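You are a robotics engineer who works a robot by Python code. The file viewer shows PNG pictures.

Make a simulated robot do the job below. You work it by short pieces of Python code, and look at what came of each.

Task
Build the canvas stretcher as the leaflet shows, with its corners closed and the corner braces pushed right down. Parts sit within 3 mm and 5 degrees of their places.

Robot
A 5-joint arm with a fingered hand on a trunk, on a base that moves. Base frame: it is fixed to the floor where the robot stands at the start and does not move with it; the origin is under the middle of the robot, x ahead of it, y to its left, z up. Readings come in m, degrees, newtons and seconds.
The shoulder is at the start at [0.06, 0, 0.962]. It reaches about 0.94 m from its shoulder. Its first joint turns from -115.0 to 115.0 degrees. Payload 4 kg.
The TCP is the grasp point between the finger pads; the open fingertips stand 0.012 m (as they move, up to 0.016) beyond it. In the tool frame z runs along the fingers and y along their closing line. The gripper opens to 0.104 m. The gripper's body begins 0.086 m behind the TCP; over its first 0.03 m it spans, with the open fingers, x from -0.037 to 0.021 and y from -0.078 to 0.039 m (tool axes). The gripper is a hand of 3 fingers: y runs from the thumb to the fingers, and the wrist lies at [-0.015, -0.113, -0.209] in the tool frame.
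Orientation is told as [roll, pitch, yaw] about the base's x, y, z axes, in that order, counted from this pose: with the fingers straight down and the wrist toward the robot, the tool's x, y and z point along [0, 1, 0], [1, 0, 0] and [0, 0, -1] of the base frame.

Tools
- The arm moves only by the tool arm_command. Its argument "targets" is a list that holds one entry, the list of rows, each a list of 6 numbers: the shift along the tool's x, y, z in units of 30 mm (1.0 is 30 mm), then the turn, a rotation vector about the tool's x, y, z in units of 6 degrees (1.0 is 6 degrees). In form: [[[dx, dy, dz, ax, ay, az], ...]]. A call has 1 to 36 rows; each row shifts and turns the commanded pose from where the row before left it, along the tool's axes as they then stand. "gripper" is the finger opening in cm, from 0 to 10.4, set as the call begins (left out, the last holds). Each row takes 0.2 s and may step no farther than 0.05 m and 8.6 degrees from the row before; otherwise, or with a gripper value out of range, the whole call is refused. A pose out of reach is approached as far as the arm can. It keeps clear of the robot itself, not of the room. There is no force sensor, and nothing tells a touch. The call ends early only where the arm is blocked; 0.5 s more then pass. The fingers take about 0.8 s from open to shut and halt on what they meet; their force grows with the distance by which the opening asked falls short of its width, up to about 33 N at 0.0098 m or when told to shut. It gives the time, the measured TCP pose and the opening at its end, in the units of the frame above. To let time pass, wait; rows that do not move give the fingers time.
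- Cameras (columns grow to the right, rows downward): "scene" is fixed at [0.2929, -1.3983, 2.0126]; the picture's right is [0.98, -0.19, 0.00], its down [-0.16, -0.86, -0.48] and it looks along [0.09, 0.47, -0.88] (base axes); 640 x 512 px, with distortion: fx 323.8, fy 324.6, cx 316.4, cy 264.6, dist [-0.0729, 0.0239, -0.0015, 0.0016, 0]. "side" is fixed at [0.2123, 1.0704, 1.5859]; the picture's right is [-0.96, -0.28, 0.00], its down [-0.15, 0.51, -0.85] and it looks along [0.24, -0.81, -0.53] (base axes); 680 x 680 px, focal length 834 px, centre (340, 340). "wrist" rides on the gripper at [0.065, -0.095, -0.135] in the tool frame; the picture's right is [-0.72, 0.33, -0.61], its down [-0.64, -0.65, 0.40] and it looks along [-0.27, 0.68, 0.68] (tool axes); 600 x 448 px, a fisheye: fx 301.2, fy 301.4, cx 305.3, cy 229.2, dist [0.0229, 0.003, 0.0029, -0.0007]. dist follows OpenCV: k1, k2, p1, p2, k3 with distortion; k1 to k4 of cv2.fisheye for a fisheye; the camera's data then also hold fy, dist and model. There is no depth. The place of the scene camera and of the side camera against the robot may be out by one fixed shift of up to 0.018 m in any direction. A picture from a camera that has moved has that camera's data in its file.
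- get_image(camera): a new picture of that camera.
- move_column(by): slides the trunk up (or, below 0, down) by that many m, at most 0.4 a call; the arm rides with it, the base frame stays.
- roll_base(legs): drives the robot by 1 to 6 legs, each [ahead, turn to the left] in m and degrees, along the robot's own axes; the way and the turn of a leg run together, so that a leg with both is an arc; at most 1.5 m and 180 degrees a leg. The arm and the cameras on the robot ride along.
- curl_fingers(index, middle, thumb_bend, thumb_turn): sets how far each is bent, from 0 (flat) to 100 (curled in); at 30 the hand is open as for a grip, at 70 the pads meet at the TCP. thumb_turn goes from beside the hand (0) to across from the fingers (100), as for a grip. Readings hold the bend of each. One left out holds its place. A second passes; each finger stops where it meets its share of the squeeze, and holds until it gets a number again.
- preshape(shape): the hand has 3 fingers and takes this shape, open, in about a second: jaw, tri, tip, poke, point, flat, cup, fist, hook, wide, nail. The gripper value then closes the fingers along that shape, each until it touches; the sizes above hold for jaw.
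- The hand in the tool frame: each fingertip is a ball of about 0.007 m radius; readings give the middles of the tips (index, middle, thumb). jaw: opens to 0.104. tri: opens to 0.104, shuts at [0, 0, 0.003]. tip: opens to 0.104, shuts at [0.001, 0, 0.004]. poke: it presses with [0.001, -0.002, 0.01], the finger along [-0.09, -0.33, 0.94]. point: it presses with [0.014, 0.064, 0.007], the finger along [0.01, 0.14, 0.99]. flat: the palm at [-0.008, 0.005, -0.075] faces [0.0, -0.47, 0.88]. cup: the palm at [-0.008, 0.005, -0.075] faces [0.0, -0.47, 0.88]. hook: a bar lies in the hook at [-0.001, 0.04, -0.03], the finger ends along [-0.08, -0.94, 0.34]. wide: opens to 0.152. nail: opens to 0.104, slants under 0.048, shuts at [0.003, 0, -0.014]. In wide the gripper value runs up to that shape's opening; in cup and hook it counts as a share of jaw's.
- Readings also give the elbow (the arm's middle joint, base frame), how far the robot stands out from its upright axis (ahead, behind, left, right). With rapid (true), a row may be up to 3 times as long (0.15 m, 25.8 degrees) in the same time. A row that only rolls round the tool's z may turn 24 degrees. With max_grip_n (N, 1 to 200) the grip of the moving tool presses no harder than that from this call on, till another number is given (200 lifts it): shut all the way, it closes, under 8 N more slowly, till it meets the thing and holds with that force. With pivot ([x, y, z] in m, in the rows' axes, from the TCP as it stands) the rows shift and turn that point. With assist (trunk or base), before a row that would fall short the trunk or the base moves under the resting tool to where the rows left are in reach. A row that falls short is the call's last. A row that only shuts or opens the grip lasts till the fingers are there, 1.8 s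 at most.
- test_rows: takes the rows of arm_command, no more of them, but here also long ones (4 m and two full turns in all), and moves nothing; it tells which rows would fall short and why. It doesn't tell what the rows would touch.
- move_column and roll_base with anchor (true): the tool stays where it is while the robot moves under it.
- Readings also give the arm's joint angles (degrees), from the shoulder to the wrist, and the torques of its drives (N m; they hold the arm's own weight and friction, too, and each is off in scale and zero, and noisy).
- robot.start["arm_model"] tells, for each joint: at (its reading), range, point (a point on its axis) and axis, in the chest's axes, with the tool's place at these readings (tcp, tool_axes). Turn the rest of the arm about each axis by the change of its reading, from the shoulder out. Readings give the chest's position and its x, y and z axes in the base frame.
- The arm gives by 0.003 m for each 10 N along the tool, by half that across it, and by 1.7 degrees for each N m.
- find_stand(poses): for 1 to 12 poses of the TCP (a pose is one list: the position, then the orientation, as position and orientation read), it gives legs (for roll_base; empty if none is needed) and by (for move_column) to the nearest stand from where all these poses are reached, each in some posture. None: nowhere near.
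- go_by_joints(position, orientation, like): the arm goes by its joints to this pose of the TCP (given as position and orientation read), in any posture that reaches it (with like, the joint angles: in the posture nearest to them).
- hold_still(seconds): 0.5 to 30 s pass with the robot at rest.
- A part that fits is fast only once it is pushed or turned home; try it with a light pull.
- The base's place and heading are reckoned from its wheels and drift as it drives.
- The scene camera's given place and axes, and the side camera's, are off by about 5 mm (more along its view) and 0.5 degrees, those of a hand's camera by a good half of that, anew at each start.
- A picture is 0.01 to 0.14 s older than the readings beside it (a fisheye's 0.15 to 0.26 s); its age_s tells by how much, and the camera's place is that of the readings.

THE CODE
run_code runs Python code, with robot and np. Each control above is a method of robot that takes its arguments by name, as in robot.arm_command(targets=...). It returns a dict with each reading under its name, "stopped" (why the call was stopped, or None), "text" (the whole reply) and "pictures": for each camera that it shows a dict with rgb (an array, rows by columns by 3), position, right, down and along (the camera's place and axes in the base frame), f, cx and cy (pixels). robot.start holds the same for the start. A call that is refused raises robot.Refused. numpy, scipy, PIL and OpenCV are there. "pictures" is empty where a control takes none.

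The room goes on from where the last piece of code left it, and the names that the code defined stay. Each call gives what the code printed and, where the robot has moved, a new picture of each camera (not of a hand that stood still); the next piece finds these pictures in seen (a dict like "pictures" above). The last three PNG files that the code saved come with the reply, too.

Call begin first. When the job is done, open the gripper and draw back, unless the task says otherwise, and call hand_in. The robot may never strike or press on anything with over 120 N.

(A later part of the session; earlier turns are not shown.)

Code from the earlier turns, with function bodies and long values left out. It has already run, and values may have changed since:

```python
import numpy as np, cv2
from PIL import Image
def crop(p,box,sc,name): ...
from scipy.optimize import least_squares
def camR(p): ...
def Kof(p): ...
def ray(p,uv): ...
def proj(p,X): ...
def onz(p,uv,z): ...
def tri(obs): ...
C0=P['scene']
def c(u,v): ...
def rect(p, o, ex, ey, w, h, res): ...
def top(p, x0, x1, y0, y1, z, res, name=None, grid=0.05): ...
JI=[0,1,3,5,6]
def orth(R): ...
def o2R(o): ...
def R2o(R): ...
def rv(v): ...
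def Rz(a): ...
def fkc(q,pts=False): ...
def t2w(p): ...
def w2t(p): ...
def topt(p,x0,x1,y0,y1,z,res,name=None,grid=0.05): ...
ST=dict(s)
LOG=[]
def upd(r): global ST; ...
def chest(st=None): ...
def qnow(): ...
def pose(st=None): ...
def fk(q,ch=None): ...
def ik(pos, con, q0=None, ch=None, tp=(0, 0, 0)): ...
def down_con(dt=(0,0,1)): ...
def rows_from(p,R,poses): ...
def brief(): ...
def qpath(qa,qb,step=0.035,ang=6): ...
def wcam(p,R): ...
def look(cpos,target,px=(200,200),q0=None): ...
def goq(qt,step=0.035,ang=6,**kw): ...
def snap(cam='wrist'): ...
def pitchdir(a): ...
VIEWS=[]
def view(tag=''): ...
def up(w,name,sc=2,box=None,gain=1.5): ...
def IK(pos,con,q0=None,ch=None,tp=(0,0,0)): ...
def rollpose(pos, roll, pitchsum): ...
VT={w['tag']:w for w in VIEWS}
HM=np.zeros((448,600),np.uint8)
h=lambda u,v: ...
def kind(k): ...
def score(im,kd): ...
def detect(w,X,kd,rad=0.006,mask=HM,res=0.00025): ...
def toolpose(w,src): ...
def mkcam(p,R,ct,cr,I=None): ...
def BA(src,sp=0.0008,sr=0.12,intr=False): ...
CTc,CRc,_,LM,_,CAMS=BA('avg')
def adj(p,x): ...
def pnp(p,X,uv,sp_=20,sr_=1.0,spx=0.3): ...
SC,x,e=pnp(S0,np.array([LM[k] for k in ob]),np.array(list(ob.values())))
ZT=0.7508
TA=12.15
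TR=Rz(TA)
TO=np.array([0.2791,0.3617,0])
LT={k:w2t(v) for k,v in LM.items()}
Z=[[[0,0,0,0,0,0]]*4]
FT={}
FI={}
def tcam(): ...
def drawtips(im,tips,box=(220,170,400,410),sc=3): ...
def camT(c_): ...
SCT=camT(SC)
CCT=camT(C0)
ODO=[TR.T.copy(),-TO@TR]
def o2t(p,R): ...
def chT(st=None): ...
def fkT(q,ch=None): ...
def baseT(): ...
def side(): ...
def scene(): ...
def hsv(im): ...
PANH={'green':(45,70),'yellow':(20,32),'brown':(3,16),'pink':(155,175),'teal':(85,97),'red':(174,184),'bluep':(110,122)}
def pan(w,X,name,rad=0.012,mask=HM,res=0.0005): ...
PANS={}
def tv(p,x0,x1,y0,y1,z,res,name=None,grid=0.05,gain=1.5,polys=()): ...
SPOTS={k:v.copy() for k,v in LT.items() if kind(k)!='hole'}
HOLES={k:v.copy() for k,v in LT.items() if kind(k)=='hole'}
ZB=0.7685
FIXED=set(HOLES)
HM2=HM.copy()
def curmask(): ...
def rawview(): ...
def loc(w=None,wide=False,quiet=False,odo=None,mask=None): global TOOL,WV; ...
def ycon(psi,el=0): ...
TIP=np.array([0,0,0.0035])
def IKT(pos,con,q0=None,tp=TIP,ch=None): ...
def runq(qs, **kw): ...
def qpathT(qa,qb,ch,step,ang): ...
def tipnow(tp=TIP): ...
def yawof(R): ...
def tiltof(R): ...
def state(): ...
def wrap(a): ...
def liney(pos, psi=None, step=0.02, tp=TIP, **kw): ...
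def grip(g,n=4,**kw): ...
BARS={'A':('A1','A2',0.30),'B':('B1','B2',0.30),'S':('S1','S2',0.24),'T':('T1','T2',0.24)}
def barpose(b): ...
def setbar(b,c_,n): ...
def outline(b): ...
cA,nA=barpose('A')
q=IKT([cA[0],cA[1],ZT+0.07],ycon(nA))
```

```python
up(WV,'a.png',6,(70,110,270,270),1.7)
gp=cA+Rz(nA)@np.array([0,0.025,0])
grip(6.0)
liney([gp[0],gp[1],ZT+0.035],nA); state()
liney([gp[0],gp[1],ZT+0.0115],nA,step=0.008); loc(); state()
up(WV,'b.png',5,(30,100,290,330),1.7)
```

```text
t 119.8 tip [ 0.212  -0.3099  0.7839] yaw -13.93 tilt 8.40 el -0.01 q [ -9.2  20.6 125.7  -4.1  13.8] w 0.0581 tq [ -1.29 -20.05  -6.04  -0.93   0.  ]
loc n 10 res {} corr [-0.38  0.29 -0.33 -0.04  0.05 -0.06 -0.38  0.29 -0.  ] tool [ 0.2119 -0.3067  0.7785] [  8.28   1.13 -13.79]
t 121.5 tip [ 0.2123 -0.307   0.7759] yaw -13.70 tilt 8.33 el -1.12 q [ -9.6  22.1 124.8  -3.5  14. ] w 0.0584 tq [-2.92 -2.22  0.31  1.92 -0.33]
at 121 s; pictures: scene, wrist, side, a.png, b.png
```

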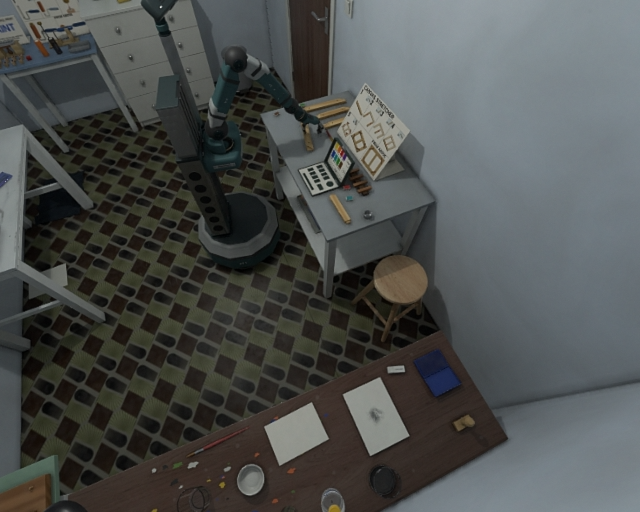

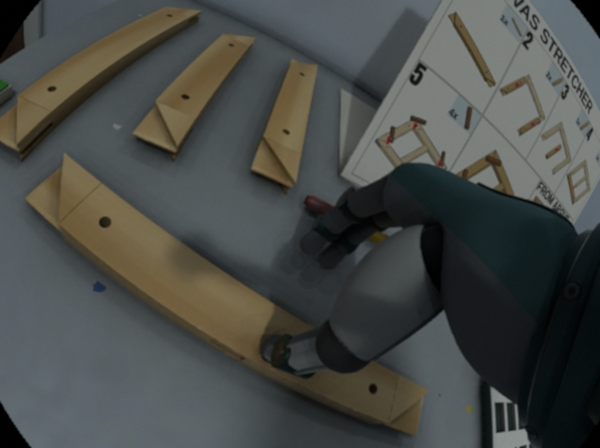

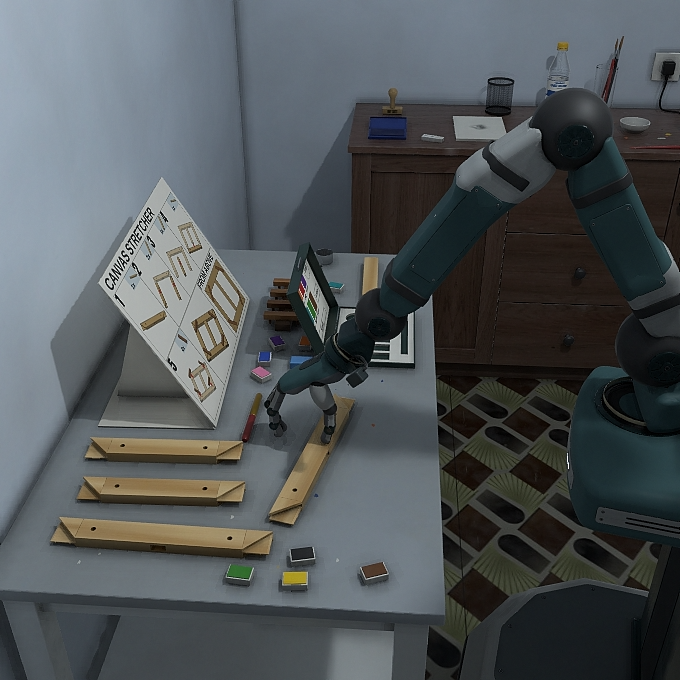

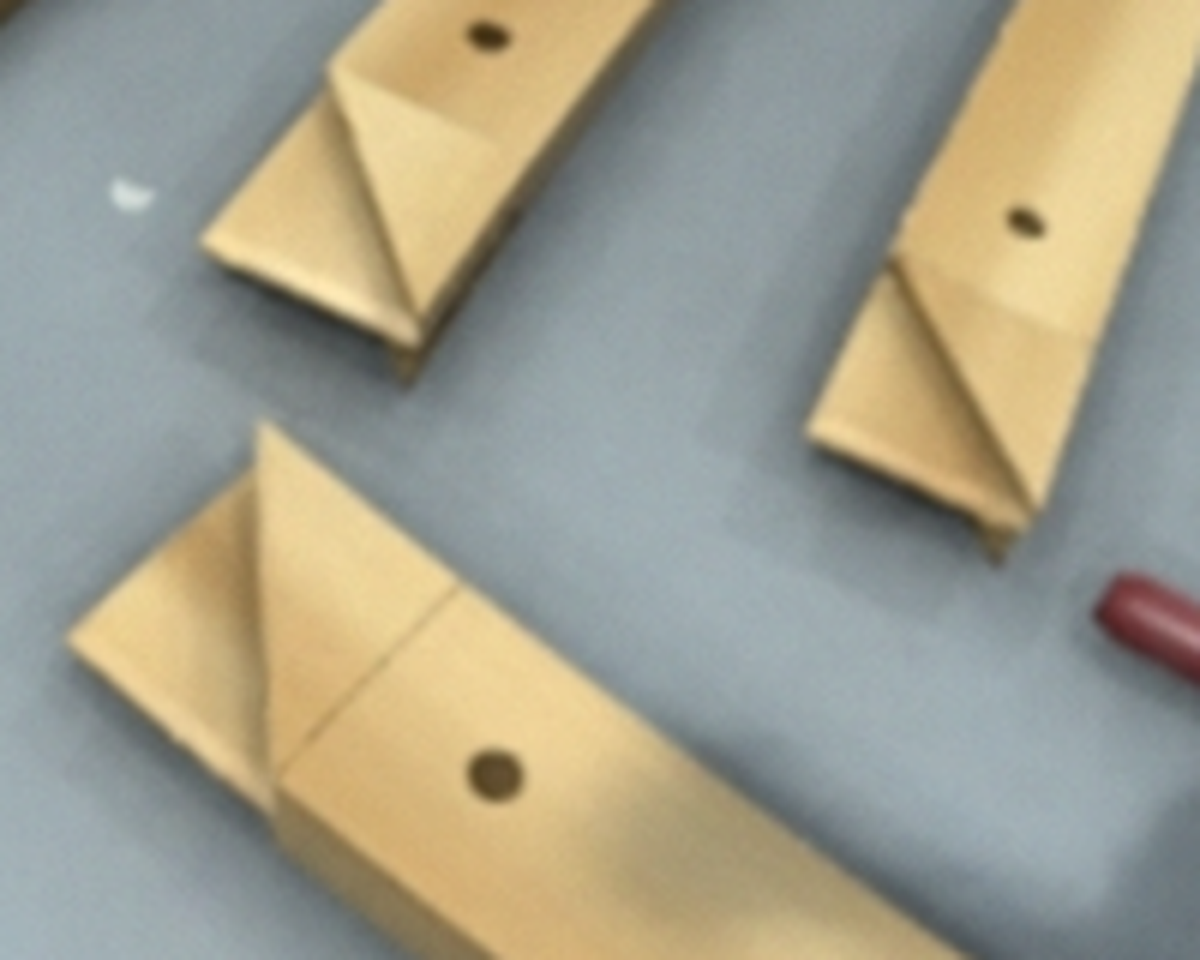

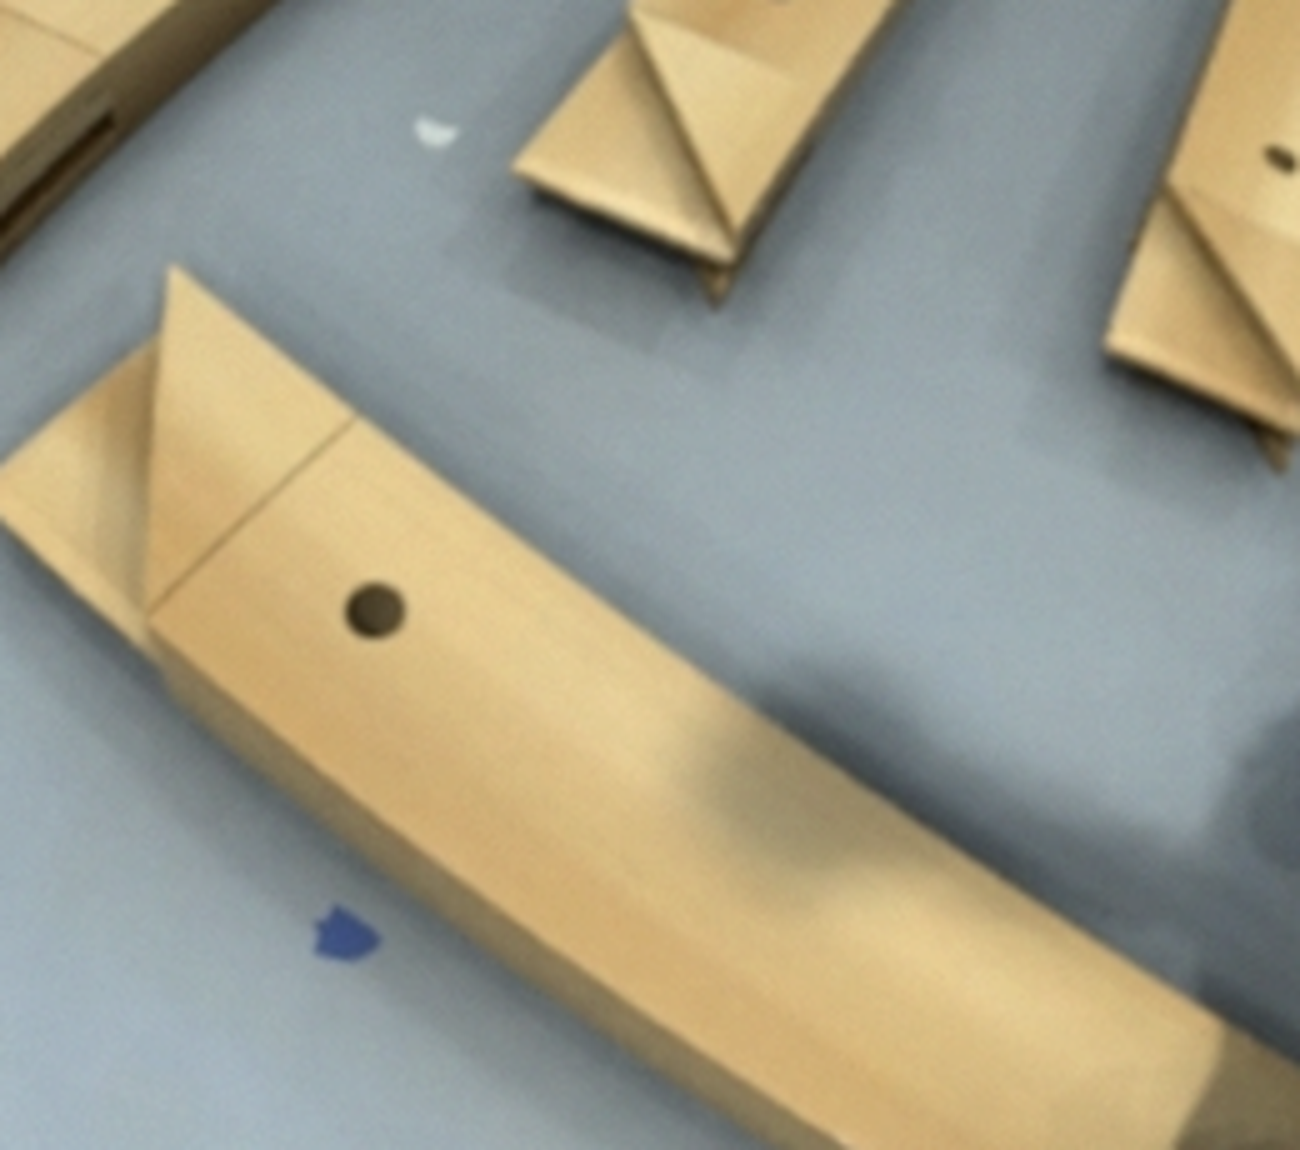

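```python
for st in LOG[-7:]:
    p,R=o2t(*pose(st)); print(st['clock'],p,R2o(R).round(1),st['gripper_width'],st['joint angles'],st['joint torques'],st['chest position'],st['stopped'],st['bend'])
print(LOG[-2]['text'])
Wc=WV
p,R=pose(); d=R.T@np.array([0,0,0.01])/0.03
r=upd(robot.arm_command(targets=[[list(d)+[0,0,0]]*5])); state(); print(r['stopped'])
loc()
tv(WV,0.1,0.35,-0.52,-0.12,ZB,0.0004,'a.png',polys=[outline('A')])
tv(side(),0.1,0.35,-0.52,-0.12,ZB,0.0004,'b.png',polys=[outline('A')],gain=1.1)
```

```text
112.0 [ 0.1224 -0.2936  0.8608] [-0.1  9.9 -0.4] 0.098 [-11.9, 2.3, 0.0, 130.4, 0.0, 20.2, 0.1] [-1.19, -14.41, 2.98, -6.8, -0.15, -0.65, -0.05] [-0.0005, -0.0003, 0.9619] None [32.0, 30.0, 34.0, 97.0]
113.9 [ 0.2053 -0.332   0.8257] [  6.2   0.4 -13.6] 0.098 [-6.7, 14.9, 0.0, 124.9, 0.0, 3.1, 10.1] [-0.34, -18.53, 2.99, -6.48, -0.09, -0.84, -0.09] [-0.0006, -0.0003, 0.9619] None [32.0, 30.0, 34.0, 97.0]
114.5 [ 0.2049 -0.3324  0.8256] [  6.    0.4 -13.6] 0.098 [-6.6, 14.8, 0.0, 125.1, 0.0, 3.0, 10.0] [-1.06, -18.43, 2.83, -6.49, -0.08, -0.78, -0.02] [-0.0005, -0.0003, 0.9619] None [32.0, 30.0, 34.0, 97.0]
118.8 [ 0.2049 -0.3324  0.8256] [  6.    0.4 -13.6] 0.0579 [-6.6, 14.8, 0.0, 125.1, 0.0, 3.0, 10.0] [-1.18, -18.43, 2.74, -6.49, -0.08, -0.85, -0.07] [-0.0005, -0.0003, 0.9619] None [48.0, 47.0, 48.0, 100.0]
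119.8 [ 0.2125 -0.3092  0.788 ] [  8.4  -0.1 -13.8] 0.0581 [-9.2, 20.6, 0.0, 125.7, 0.0, -4.1, 13.8] [-1.29, -20.05, 3.02, -6.04, -0.15, -0.93, 0.0] [-0.0006, -0.0003, 0.9619] None [47.0, 47.0, 48.0, 100.0]
121.0 [ 0.2125 -0.3073  0.7789] [  8.4   1.  -13.8] 0.0584 [-9.5, 22.2, 0.0, 124.8, 0.0, -3.8, 14.0] [-3.07, -2.89, 3.19, 0.55, -0.12, 1.81, -0.32] [-0.0012, -0.001, 0.9621] None [47.0, 47.0, 50.0, 100.0]
121.5 [ 0.2131 -0.3062  0.7789] [  8.3   1.1 -13.8] 0.0584 [-9.6, 22.1, 0.0, 124.8, 0.0, -3.5, 14.0] [-2.92, -2.22, 3.16, 0.31, -0.05, 1.92, -0.33] [-0.0012, -0.0011, 0.9619] None [47.0, 47.0, 49.0, 100.0]
clock: 121.0
position: [0.5515, 0.106, 0.7789]
orientation: [8.4, 1.0, -1.7]
gripper_width: 0.0584
shape: jaw
bend: [47.0, 47.0, 50.0, 100.0]
fingertips: [[0.0059, 0.0376, 0.0038], [-0.0108, 0.0368, 0.0024], [-0.0013, -0.0384, 0.0014]]
joint angles: [-9.5, 22.2, 0.0, 124.8, 0.0, -3.8, 14.0]
joint torques: [-3.07, -2.89, 3.19, 0.55, -0.12, 1.81, -0.32]
elbow: [0.2208, 0.0266, 1.2613]
joints allow a turn about the tool's z of: [0.0, 0.0]
trunk travel left (down, up): [-0.475, 0.515]
robot x, y, heading: [-0.0017, 0.0003, 0.1]
stands out: [0.621, 0.286, 0.326, 0.326]
chest position: [-0.0012, -0.001, 0.9621]
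chest axes: [[1.0, -0.0002, 0.0016], [0.0002, 1.0, 0.0004], [-0.0016, -0.0004, 1.0]]
t 122.9 tip [ 0.2084 -0.3075  0.8119] yaw -13.90 tilt 8.46 el -0.02 q [ -9.3  16.2 125.7   0.3  13.9] w 0.0603 tq [ -1.35 -18.56  -6.2   -0.82  -0.05]
None
loc n 10 res {} corr [ 0.07 -0.17  0.72 -0.05 -0.01 -0.01  0.07 -0.17 -0.01] tool [ 0.2093 -0.3084  0.816 ] [  8.43  -0.02 -13.88]
at 123 s; pictures: scene, wrist, side, a.png, b.png
```

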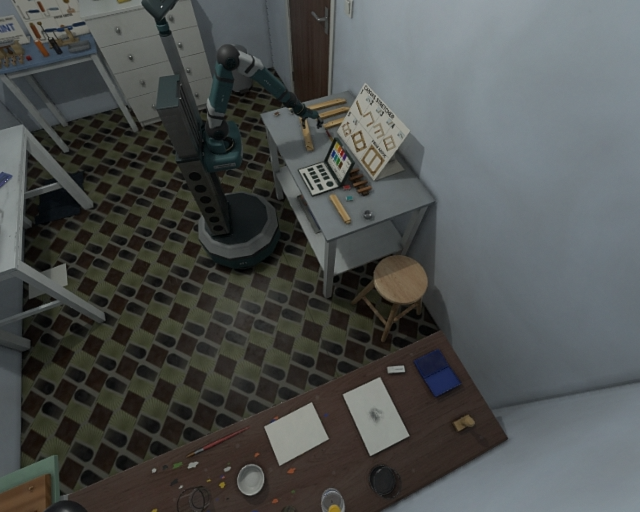

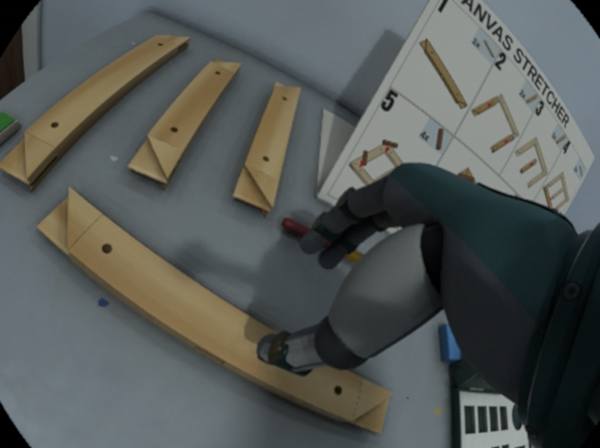

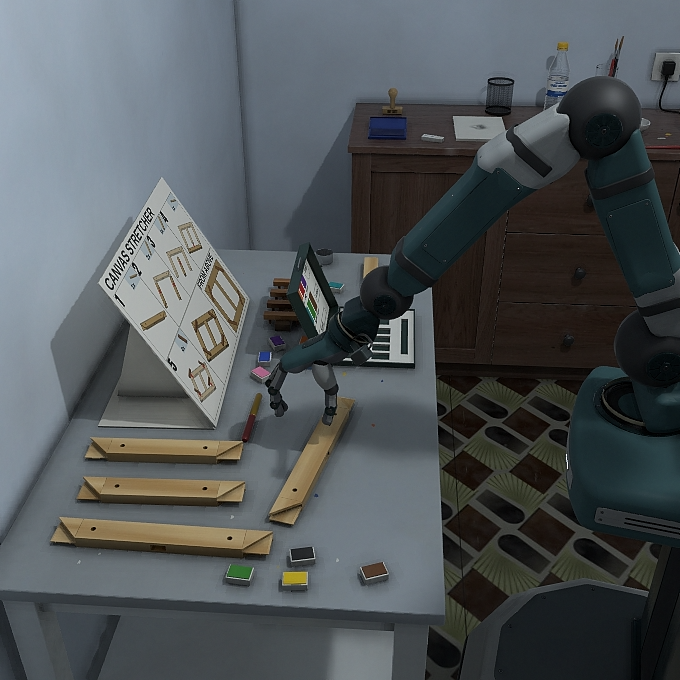

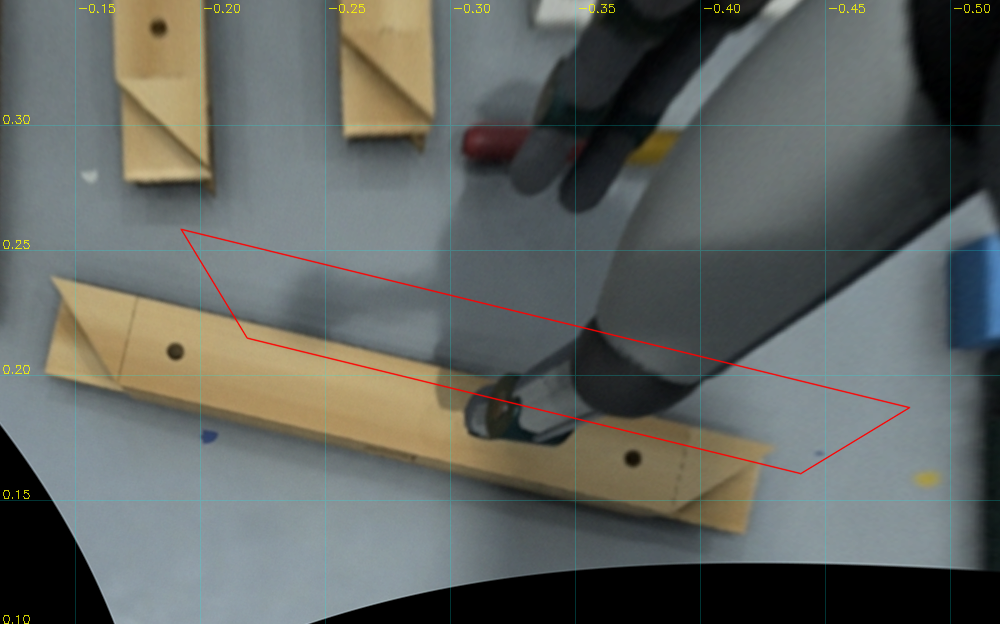

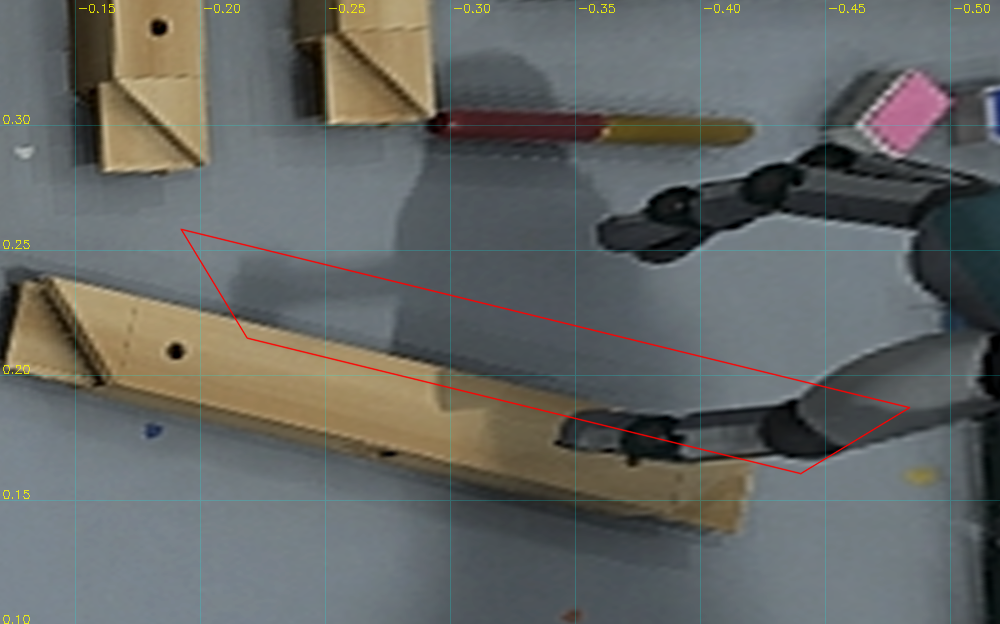

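```python
def findholes(c_,box=(-0.02,0.58,-0.55,0.0),z=ZB,mask=None):
    res=0.0007; x0,x1,y0,y1=box
    im=rect(c_,[x0,y0,z],[1,0,0],[0,1,0],x1-x0,y1-y0,res).astype(np.float32); L=im[...,:2].mean(2)
    wood=((im[...,0]-im[...,2])>0.22*im[...,0])&(im[...,0]>40)&(im[...,1]>0.65*im[...,0])
    yy,xx=np.mgrid[-14:15,-14:15]*res; ring=((np.hypot(xx,yy)>0.006)&(np.hypot(xx,yy)<0.009)).astype(np.float32); ring/=ring.sum()
    wr=cv2.filter2D(wood.astype(np.float32),-1,ring); Lr=cv2.filter2D(L,-1,ring); Lc=cv2.GaussianBlur(L,(0,0),1.5)
    sc=(1-Lc/(Lr+1))*(wr>0.85); pk=(sc==cv2.dilate(sc,np.ones((15,15))))&(sc>0.3); out=[]
    for r_,c2 in zip(*np.nonzero(pk)):
        uv=detect(c_,[x0+c2*res,y0+r_*res,z],'hole',rad=0.003,mask=mask)
        if uv is not None: out.append(onz(c_,uv,z)[0])
    return np.array(out).reshape(-1,3)
def findbars(c_,bs='ABST',rad=0.08,quiet=False,tol=0.002):
    H=findholes(c_); got=[]
    for b in bs:
        k1,k2,L=BARS[b]; best=None
        for i in range(len(H)):
            for j in range(len(H)):
                if abs(np.linalg.norm(H[i]-H[j])-(L-0.112))<tol:
                    d=max(np.linalg.norm(H[i]-HOLES[k1]),np.linalg.norm(H[j]-HOLES[k2]))
                    if d<rad and(best is None or d<best[0]): best=(d,i,j)
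        if best:
            HOLES[k1]=H[best[1]].copy();HOLES[k2]=H[best[2]].copy(); got.append(b); c2,n=barpose(b)
            if not quiet: print(b,'c',c2[:2].round(4),'n %.2f moved %.1f len %.1f'%(n,best[0]*1000,np.linalg.norm(HOLES[k1]-HOLES[k2])*1000))
        elif not quiet: print(b,'not found')
    return got
FIXED-={'A1','A2'}
findbars(side()); findbars(WV)
# gravity model of the drives from the free-air log
def feats(q):
    a=np.radians(q[1]);b=a+np.radians(q[2]);c_=b+np.radians(q[3]);r=np.radians(q[4])
    f6=[np.sin(c_),np.cos(c_)*np.cos(r),np.cos(c_)*np.sin(r),1]; f4=f6+[np.sin(b),np.cos(b)]; f2=f4+[np.sin(a),np.cos(a)]
    return [[1],f2,f4,f6,[np.sin(c_)*np.sin(r),np.sin(c_)*np.cos(r),1]]
FREE=[st for st in LOG if not(120.5<st['clock']<122)]
def fitG():
    global GM
    uq={tuple(st['joint angles']):st for st in FREE}.values(); GM=[]
    for j in range(5):
        A=np.array([feats(np.array(st['joint angles'])[JI])[j] for st in uq]); y=np.array([st['joint torques'][JI[j]] for st in uq])
        c_=np.linalg.solve(A.T@A+1e-4*np.eye(A.shape[1]),A.T@y); GM.append(c_); print(j,c_.round(2),np.std(A@c_-y).round(3))
fitG()
def tres(st=None):
    st=st or ST; q=np.array(st['joint angles'])[JI]; return np.array(st['joint torques'])[JI]-np.array([np.dot(f,g) for f,g in zip(feats(q),GM)])
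def force(st=None,base=0,tp=TIP):
    # force on the hand (table frame), taken to act at the fingertips
    st=st or ST; q=np.array(st['joint angles'])[JI]; ch=chT(st); g=lambda q:(lambda p,R:p+R@tp)(*fk(q,ch))
    J=np.array([(g(q+np.eye(5)[i]*0.01)-g(q))/np.radians(0.01) for i in range(5)]); w=1/np.array([0.4,0.4,0.2,0.08,0.06])
    return -np.linalg.lstsq(J*w[:,None],(tres(st)-base)*w,rcond=None)[0]
print([force(st).round(1) for st in LOG[-8:]])
```

```text
A not found
B c [ 0.3791 -0.0913] n -90.96 moved 0.3 len 188.0
S c [ 0.403  -0.1812] n -88.12 moved 0.3 len 127.9
T c [ 0.4218 -0.2714] n -87.94 moved 0.5 len 127.9
A c [ 0.1881 -0.2815] n -13.13 moved 55.5 len 187.9
B c [ 0.3791 -0.0914] n -91.00 moved 0.1 len 188.1
S c [ 0.4029 -0.1813] n -88.24 moved 0.2 len 127.9
T c [ 0.4218 -0.2714] n -88.08 moved 0.2 len 128.0
0 [-1.14] 0.463
1 [ -1.89   0.14   0.22  -4.43  -6.66  -1.04 -21.82  -3.65] 0.344
2 [-0.62  0.09 -0.14 -1.58 -5.51  1.17] 0.181
3 [-1.21  0.04  0.1  -0.04] 0.065
4 [-0.03  0.08 -0.1 ] 0.044
[array([ 0.2,  1.5, -0.3]), array([ 0.3, -0. , -0.4]), array([-0. ,  0.1, -0.2]), array([ 0.1, -0.5, -0.6]), array([-9.6, -3.5, 36. ]), array([-10. ,  -3.2,  36.9]), array([-0. , -0.4,  0.2]), array([-0.9,  0.2,  1.6])]
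at 123 s; pictures: none, as the robot has not moved
```

```python
def descend(pos,psi=None,fmax=6,step=0.004,tp=TIP,verbose=False):
    pos=np.array(pos,float); a=tipnow(tp); n=int(np.ceil(np.linalg.norm(pos-a)/step)); f0=force()
    p,R=fkT(qnow()); psi=yawof(R) if psi is None else psi
    for i in range(1,n+1):
        liney(a+(pos-a)*i/n,psi,tp=tp); f=force()-f0
        if verbose: print(tipnow(tp).round(4),f.round(1))
        if np.linalg.norm(f)>fmax: print('CONTACT at',tipnow(tp),f.round(1)); return False
    return True
def checkbar(b,c_=None,rad=0.004):
    c_=c_ or WV; out={}
    for k in BARS[b][:2]:
        uv=detect(c_,HOLES[k],'hole',rad=rad,mask=None)
        out[k]=None if uv is None else ((onz(c_,uv,ZB)[0]-HOLES[k])[:2]*1000).round(1)
    print('check',out); return any(v is not None and np.linalg.norm(v)<2 for v in out.values())
cA,nA=barpose('A'); gp=cA+Rz(nA)@np.array([0,-0.025,0])
liney([gp[0],gp[1],ZT+0.06],nA); liney([gp[0],gp[1],ZT+0.034],nA); loc(); state()
if checkbar('A'):
    ok=descend([gp[0],gp[1],ZT+0.0115],nA,verbose=True); loc(); state()
    if ok and checkbar('A'):
        grip(0,6,max_grip_n=6); loc(); state(); print(ST['fingertips'],force()); findbars(WV,'A')
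```

```text
loc n 11 res {} corr [-0.07  0.    0.95 -0.07  0.04  0.01 -0.07  0.    0.  ] tool [ 0.1833 -0.308   0.7881] [  7.71  -0.25 -12.95]
t 125.5 tip [ 0.183  -0.307   0.7846] yaw -12.96 tilt 7.77 el 0.31 q [ -9.3  16.9 131.3  -6.2  12.7] w 0.0603 tq [ -1.1  -17.82  -5.99  -0.83  -0.13]
check {'A1': array([0.1, 0.1]), 'A2': None}
[ 0.1812 -0.306   0.7797] [-1.  -1.4  1.3]
[ 0.1829 -0.3068  0.7775] [ 1.2 -0.9 -2.1]
[ 0.1837 -0.3052  0.7736] [-0.1 -1.1  0.3]
[ 0.1818 -0.3068  0.7702] [-0.1 -0.2  0.2]
[ 0.1829 -0.306   0.7665] [-0.8  1.2  1. ]
[ 0.1824 -0.3057  0.7631] [-0.7 -0.8  1.3]
loc n 8 res {} corr [-0.03  0.2   0.88  0.03 -0.01 -0.06 -0.03  0.2  -0.  ] tool [ 0.183  -0.3071  0.7669] [  8.08   0.37 -13.49]
t 129.3 tip [ 0.1824 -0.3057  0.7632] yaw -13.42 tilt 8.08 el -0.36 q [ -9.4  20.2 131.3  -8.9  13.4] w 0.0603 tq [ -1.02 -18.69  -5.73  -0.77  -0.08]
check {'A1': array([0.1, 0.1]), 'A2': None}
loc n 8 res {} corr [-0.03  0.22  1.02  0.02 -0.02 -0.05 -0.03  0.22 -0.  ] tool [ 0.183  -0.307   0.7666] [  8.08   0.35 -13.47]
t 132.4 tip [ 0.1824 -0.3057  0.7626] yaw -13.42 tilt 8.08 el -0.36 q [ -9.4  20.3 131.3  -9.   13.4] w 0.0304 tq [ -1.13 -18.79  -5.88  -0.8   -0.05]
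[[0.0058, 0.019, 0.004], [-0.0114, 0.0205, 0.0045], [0.0001, -0.0271, 0.0024]] [-0.4237  0.0262  0.43  ]
A not found
at 132 s; pictures: scene, wrist, side
```

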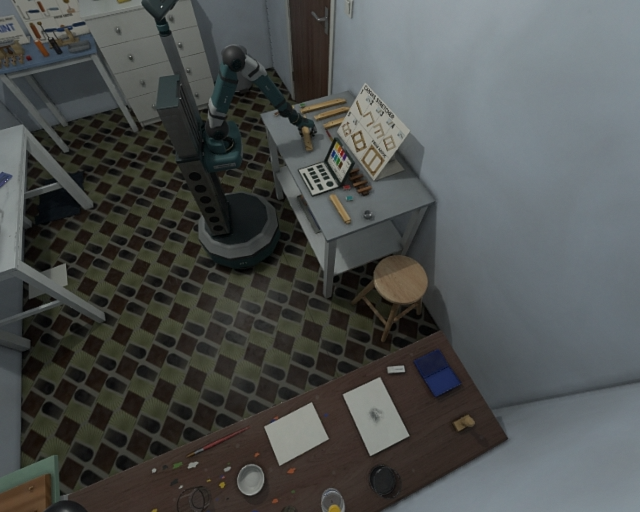

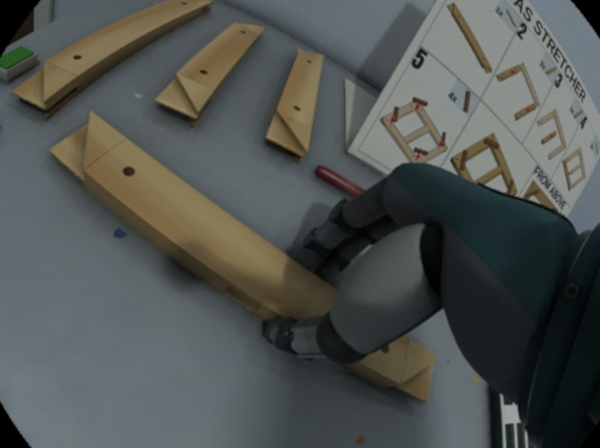

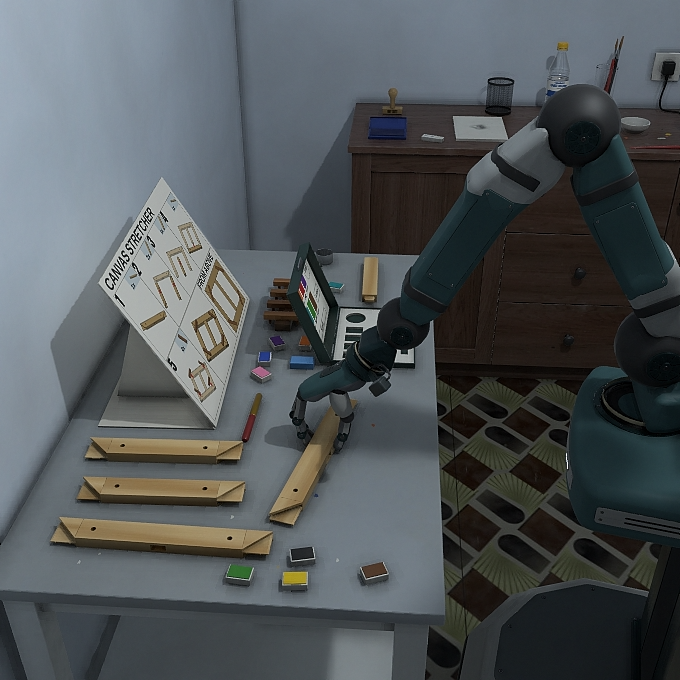

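```python
findbars(side(),'A'); 
z=ZT+0.0118
liney([0.21,-0.318,z],-6,step=0.006); loc(); state(); print(force()); findbars(side(),'A')
liney([0.245,-0.330,z],0,step=0.006); loc(); state(); print(force()); setbar('A',(0.245,-0.305),0); findbars(side(),'A'); print(findholes(WV))
```

```text
A not found
loc n 8 res {} corr [ 0.23  0.16 -0.1  -0.03  0.02 -0.01  0.23  0.16  0.  ] tool [ 0.2103 -0.3179  0.7661] [ 2.13  0.09 -6.1 ]
t 135.8 tip [ 0.2096 -0.3173  0.7623] yaw -6.12 tilt 2.16 el -0.06 q [ -8.9  23.4 125.1  -5.5   3.6] w 0.0301 tq [ -0.96 -19.56  -5.45  -0.63  -0.05]
[-0.0049  0.2318  1.4343]
A not found
loc n 6 res {} corr [ 0.28  0.2   0.2   0.01  0.   -0.01  0.28  0.2   0.01] tool [ 0.2463 -0.3306  0.766 ] [-2.8  -0.12 -0.18]
t 139.0 tip [ 0.2457 -0.3304  0.7623] yaw -0.18 tilt -2.79 el 0.11 q [ -8.3  27.5 117.5  -2.2  -4.6] w 0.0305 tq [ -1.37 -22.    -6.01  -0.78  -0.03]
[ 0.172  -0.4308 -0.065 ]
A c [ 0.2423 -0.3049] n 1.01 moved 4.3 len 187.8
[[ 0.3579 -0.2736  0.7685]
 [ 0.4858 -0.2692  0.7685]
 [ 0.2407 -0.2109  0.7685]
 [ 0.339  -0.1831  0.7685]
 [ 0.4669 -0.1794  0.7685]]
at 139 s; pictures: scene, wrist, side
```

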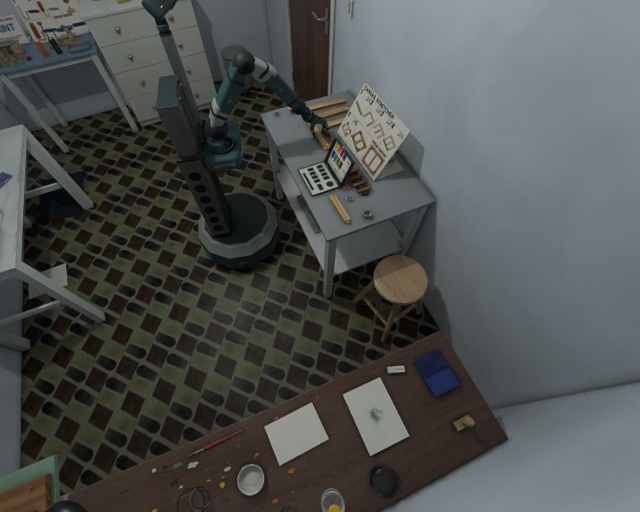

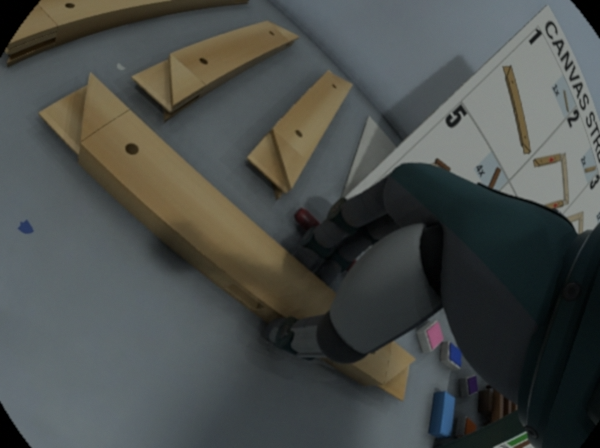

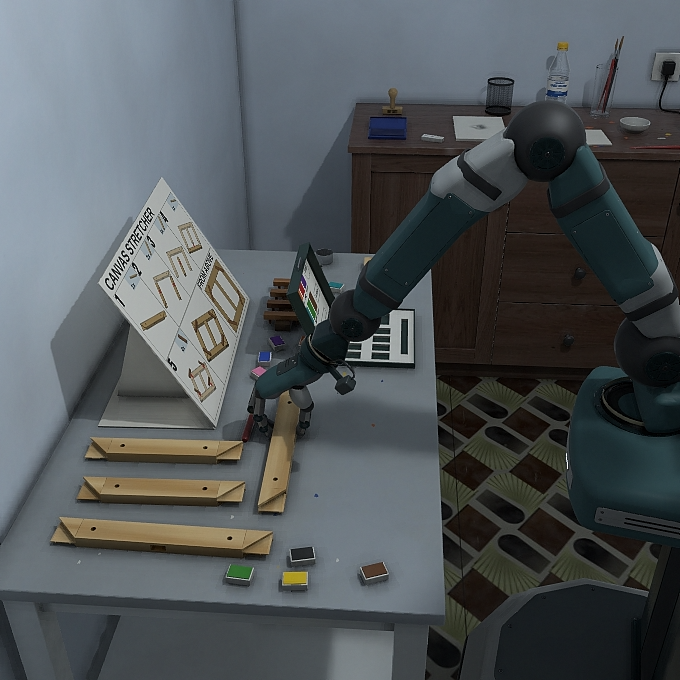

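```python
liney(tipnow()+[0.002,0,0],-1.2); findbars(side(),'A')
grip(5.2); liney(tipnow()+[0,0,0.03],step=0.01); liney(tipnow()+[-0.02,0,0.06]); grip(10.4); loc(); findbars(WV); findbars(side())
up(WV,'a.png',2)
crop(scene(),(120,0,420,200),4,'b.png')
```

```text
A c [ 0.2436 -0.3049] n 0.99 moved 1.3 len 187.9
loc n 9 res {} corr [-0.18 -0.07  0.25 -0.04  0.01 -0.01 -0.18 -0.07 -0.  ] tool [ 0.2301 -0.3297  0.8569] [-2.35  0.19 -0.79]
A not found
B c [ 0.3792 -0.0914] n -91.03 moved 0.2 len 188.0
S c [ 0.4028 -0.1813] n -88.33 moved 0.2 len 127.9
T c [ 0.4217 -0.2713] n -87.99 moved 0.2 len 128.1
A c [ 0.2438 -0.3049] n 0.95 moved 0.3 len 187.8
B c [ 0.3791 -0.0913] n -90.95 moved 0.3 len 188.0
S c [ 0.403  -0.1812] n -88.13 moved 0.3 len 127.9
T c [ 0.4218 -0.2714] n -87.93 moved 0.2 len 127.9
at 154 s; pictures: scene, wrist, side, a.png, b.png
```

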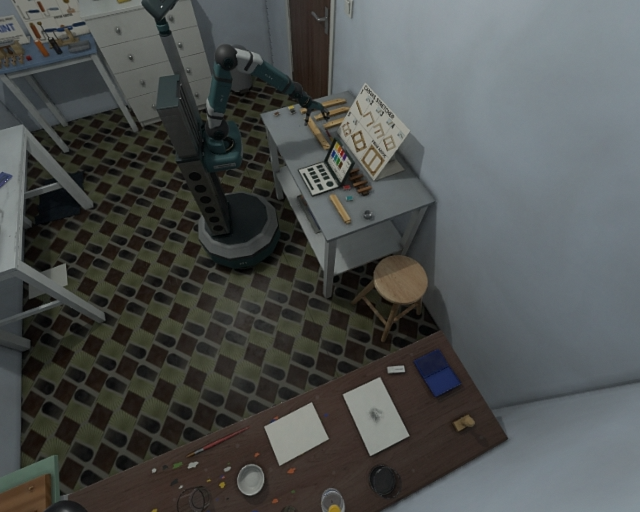

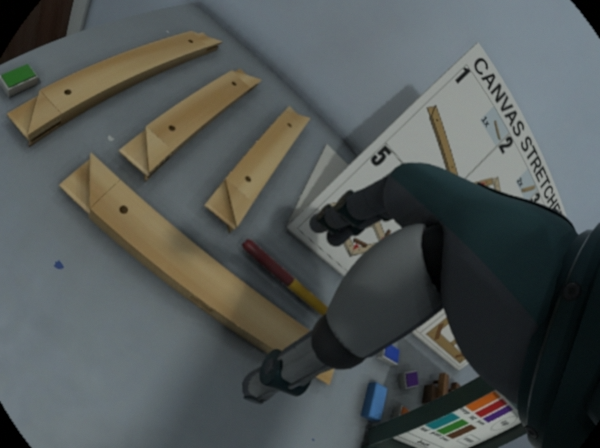

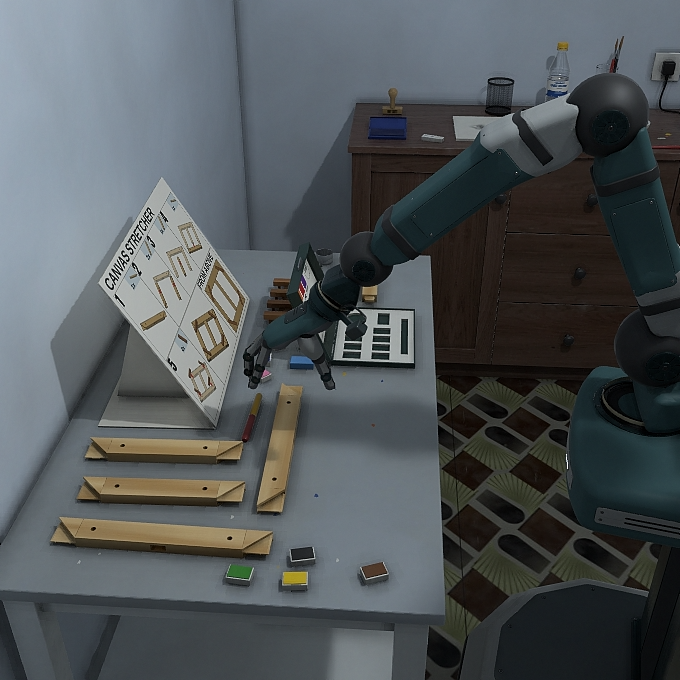

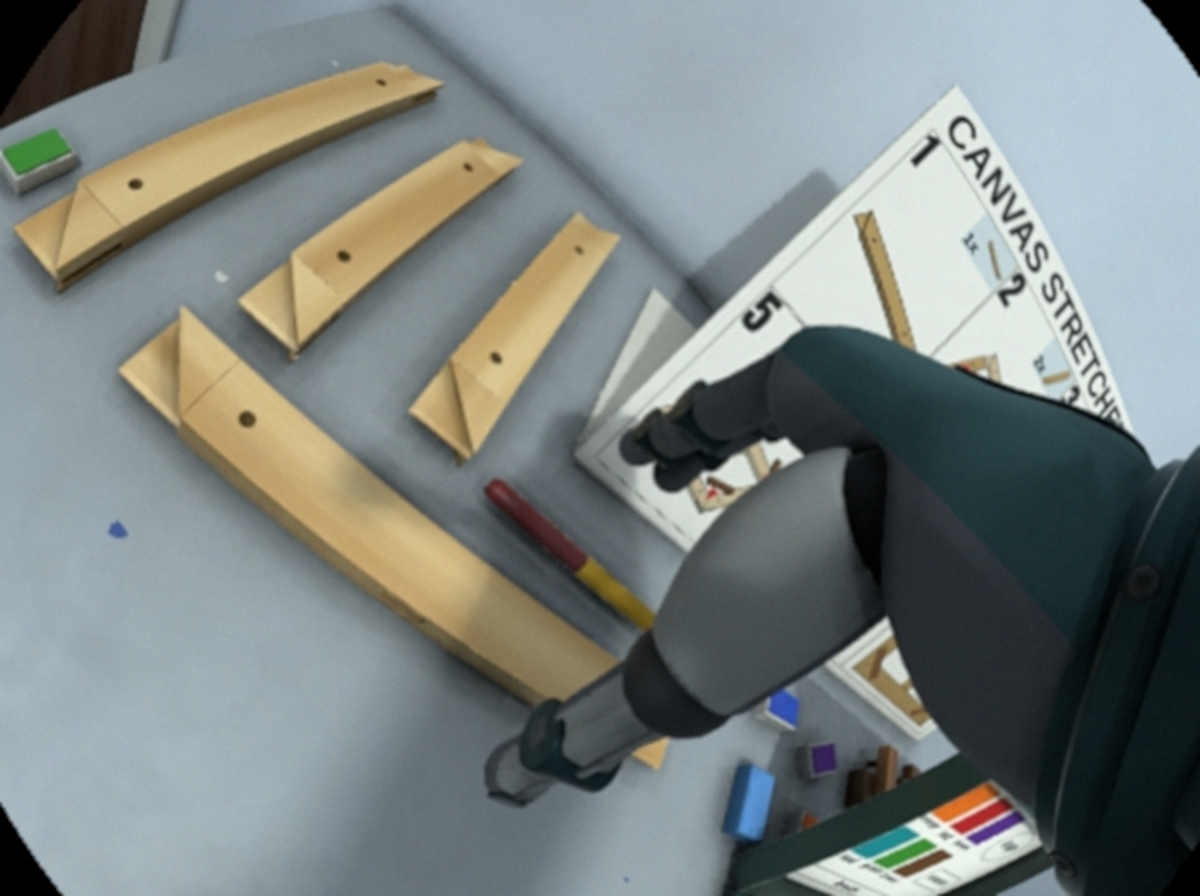

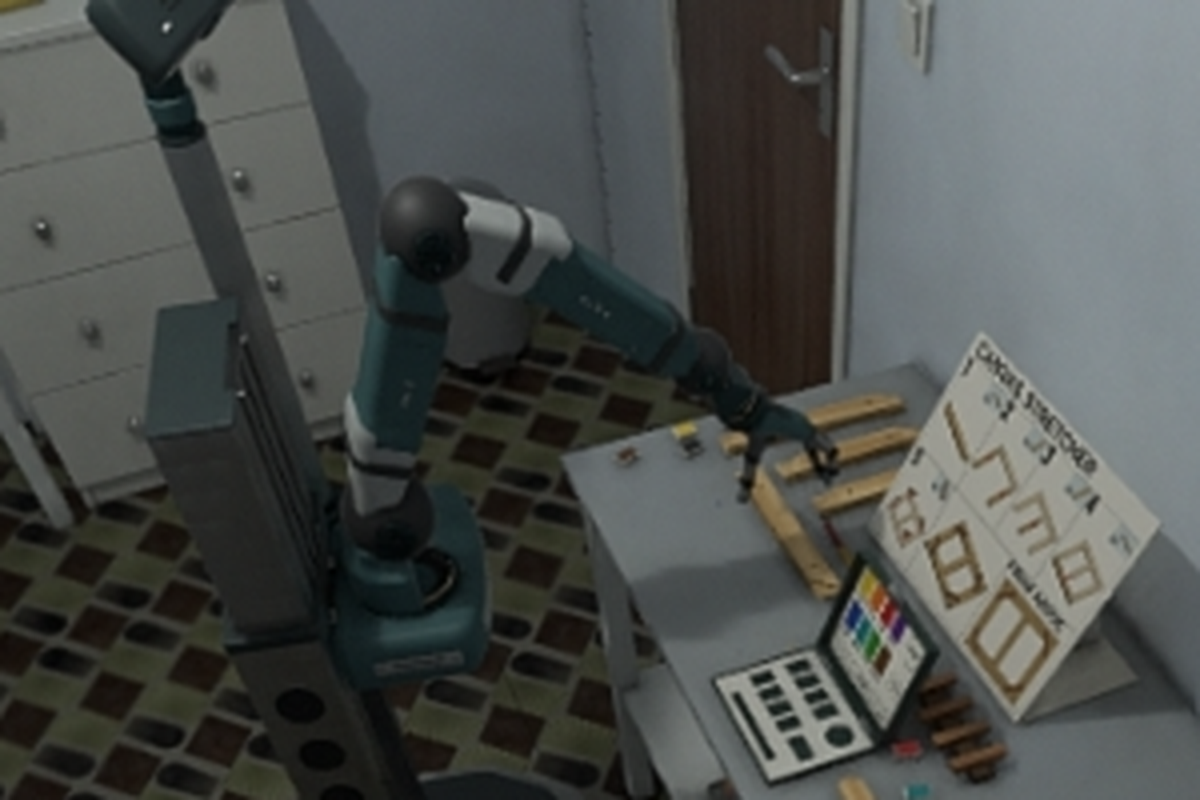

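```python
def onplane(p,uv,n,d):
    r_=ray(p,uv); t=(d-np.dot(n,p['position']))/(r_@np.array(n,float)); return p['position']+r_*t[:,None]
print('door edge, handle, switch',onplane(CCT,[(331,60),(321,19),(350,8),(292,60)],[1,0,0],0.6))
print('floor pts',onz(CCT,[(238,92),(143,125),(212,106),(275,69),(62,151),(135,131),(92,208),(104,321)],0))
def qtuck(q1,r=0.42,z=1.03,roll=0):
    q=IK(np.array([0.06+r,0.0152,z-chest()[0][2]]),down_con(),[0,0,120,20,0],(np.zeros(3),np.eye(3))); q[0]=q1; q[4]=roll; return q
def roll(legs):
    r=upd(robot.roll_base(legs=[[float(a),float(b)] for a,b in legs])); print('base',baseT().round(4),r['stopped']); 
    if r['stopped']: raise Exception('base stopped')
def goto(x,y,h,back=False):
    b=baseT(); d=np.array([x,y])-b[:2]; a=np.degrees(np.arctan2(d[1],d[0])); L=np.linalg.norm(d)
    if back: a+=180; L=-L
    legs=[(0,wrap(a-b[2])),(L,0),(0,wrap(h-a))]
    roll([l for l in legs if abs(l[0])>1e-4 or abs(l[1])>0.05])
q=qtuck(-8); print(q); runq([q]); q=qtuck(60); runq([q]); state(); print(ST['stands out'])
roll([(-0.08,0)]); goto(-0.43,0.39,0)
```

```text
door edge, handle, switch [[0.6    0.2848 0.8098]
 [0.6    0.4607 0.9886]
 [0.6    0.0715 1.1962]
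 [0.6    1.0991 0.4053]]
floor pts [[ 0.1182  1.4745  0.    ]
 [-0.8726  1.3589  0.    ]
 [-0.1845  1.3583  0.    ]
 [ 0.6065  1.7168  0.    ]
 [-1.6365  1.3171  0.    ]
 [-0.9565  1.3027  0.    ]
 [-1.407   0.4882  0.    ]
 [-1.3995 -0.549   0.    ]]
[ -8.     -13.8713 119.5484  37.3209   0.    ]
t 161.2 tip [-0.1472 -0.7018  1.0247] yaw -71.89 tilt -0.12 el 0.01 q [ 59.9 -13.7 119.7  37.   -0.2] w 0.0971 tq [ -0.58 -10.16  -7.93  -0.85  -0.06]
[0.329, 0.286, 0.326, 0.432]
base [ -0.429   -0.2793 -12.35  ] None
base [-0.4433  0.4103  0.35  ] None
at 175 s; pictures: scene, wrist, side
```

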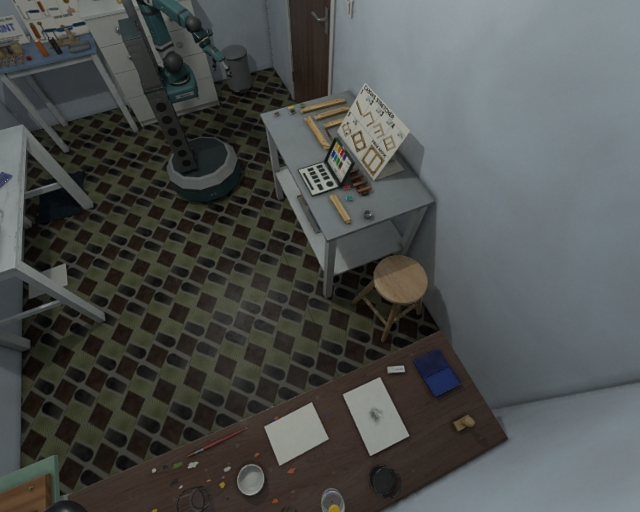

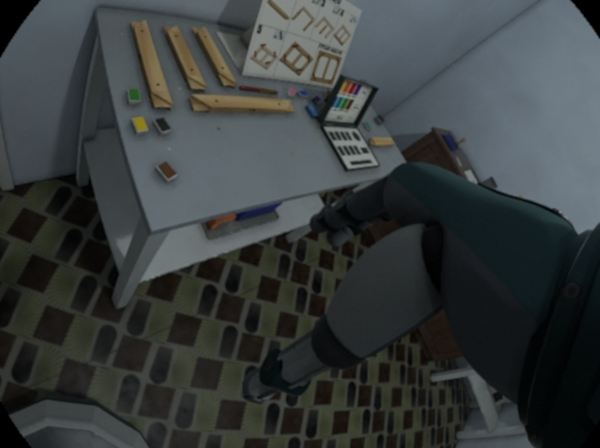

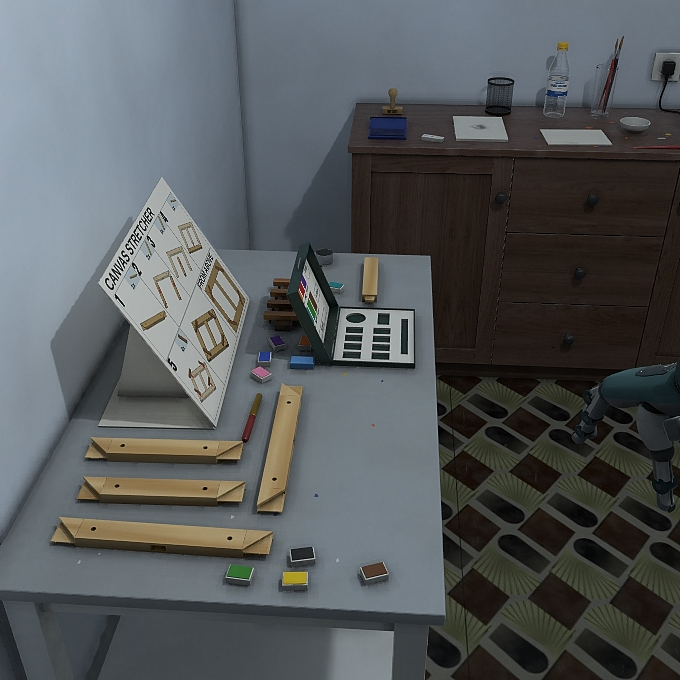

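```python
FIXED|={'A1','A2'}
runq([qtuck(85,0.45,0.98)]); roll([(0.45,0)])
q=IKT([0.12,-0.14,0.90],down_con(pitchdir(-15))); runq([q]); loc(wide=True); loc(); print(baseT())
tv(WV,-0.02,0.6,-0.55,0.05,ZB,0.0007,'a.png',polys=[outline(b) for b in BARS])
```

```text
base [0.0294 0.4095 0.75  ] None
loc n 16 res {} corr [ -0.01  -0.     0.38  -0.02   0.03   0.   -19.35 -15.56   0.37] tool [ 0.1023 -0.1576  0.9013] [ -0.04  14.89 -87.85]
loc n 16 res {'T2': 0.6} corr [-0.01 -0.02  0.37 -0.02  0.03  0.   -0.01 -0.02 -0.  ] tool [ 0.1023 -0.1576  0.9013] [ -0.04  14.89 -87.84]
[0.0099 0.394  1.1156]
at 185 s; pictures: scene, wrist, side, a.png
```

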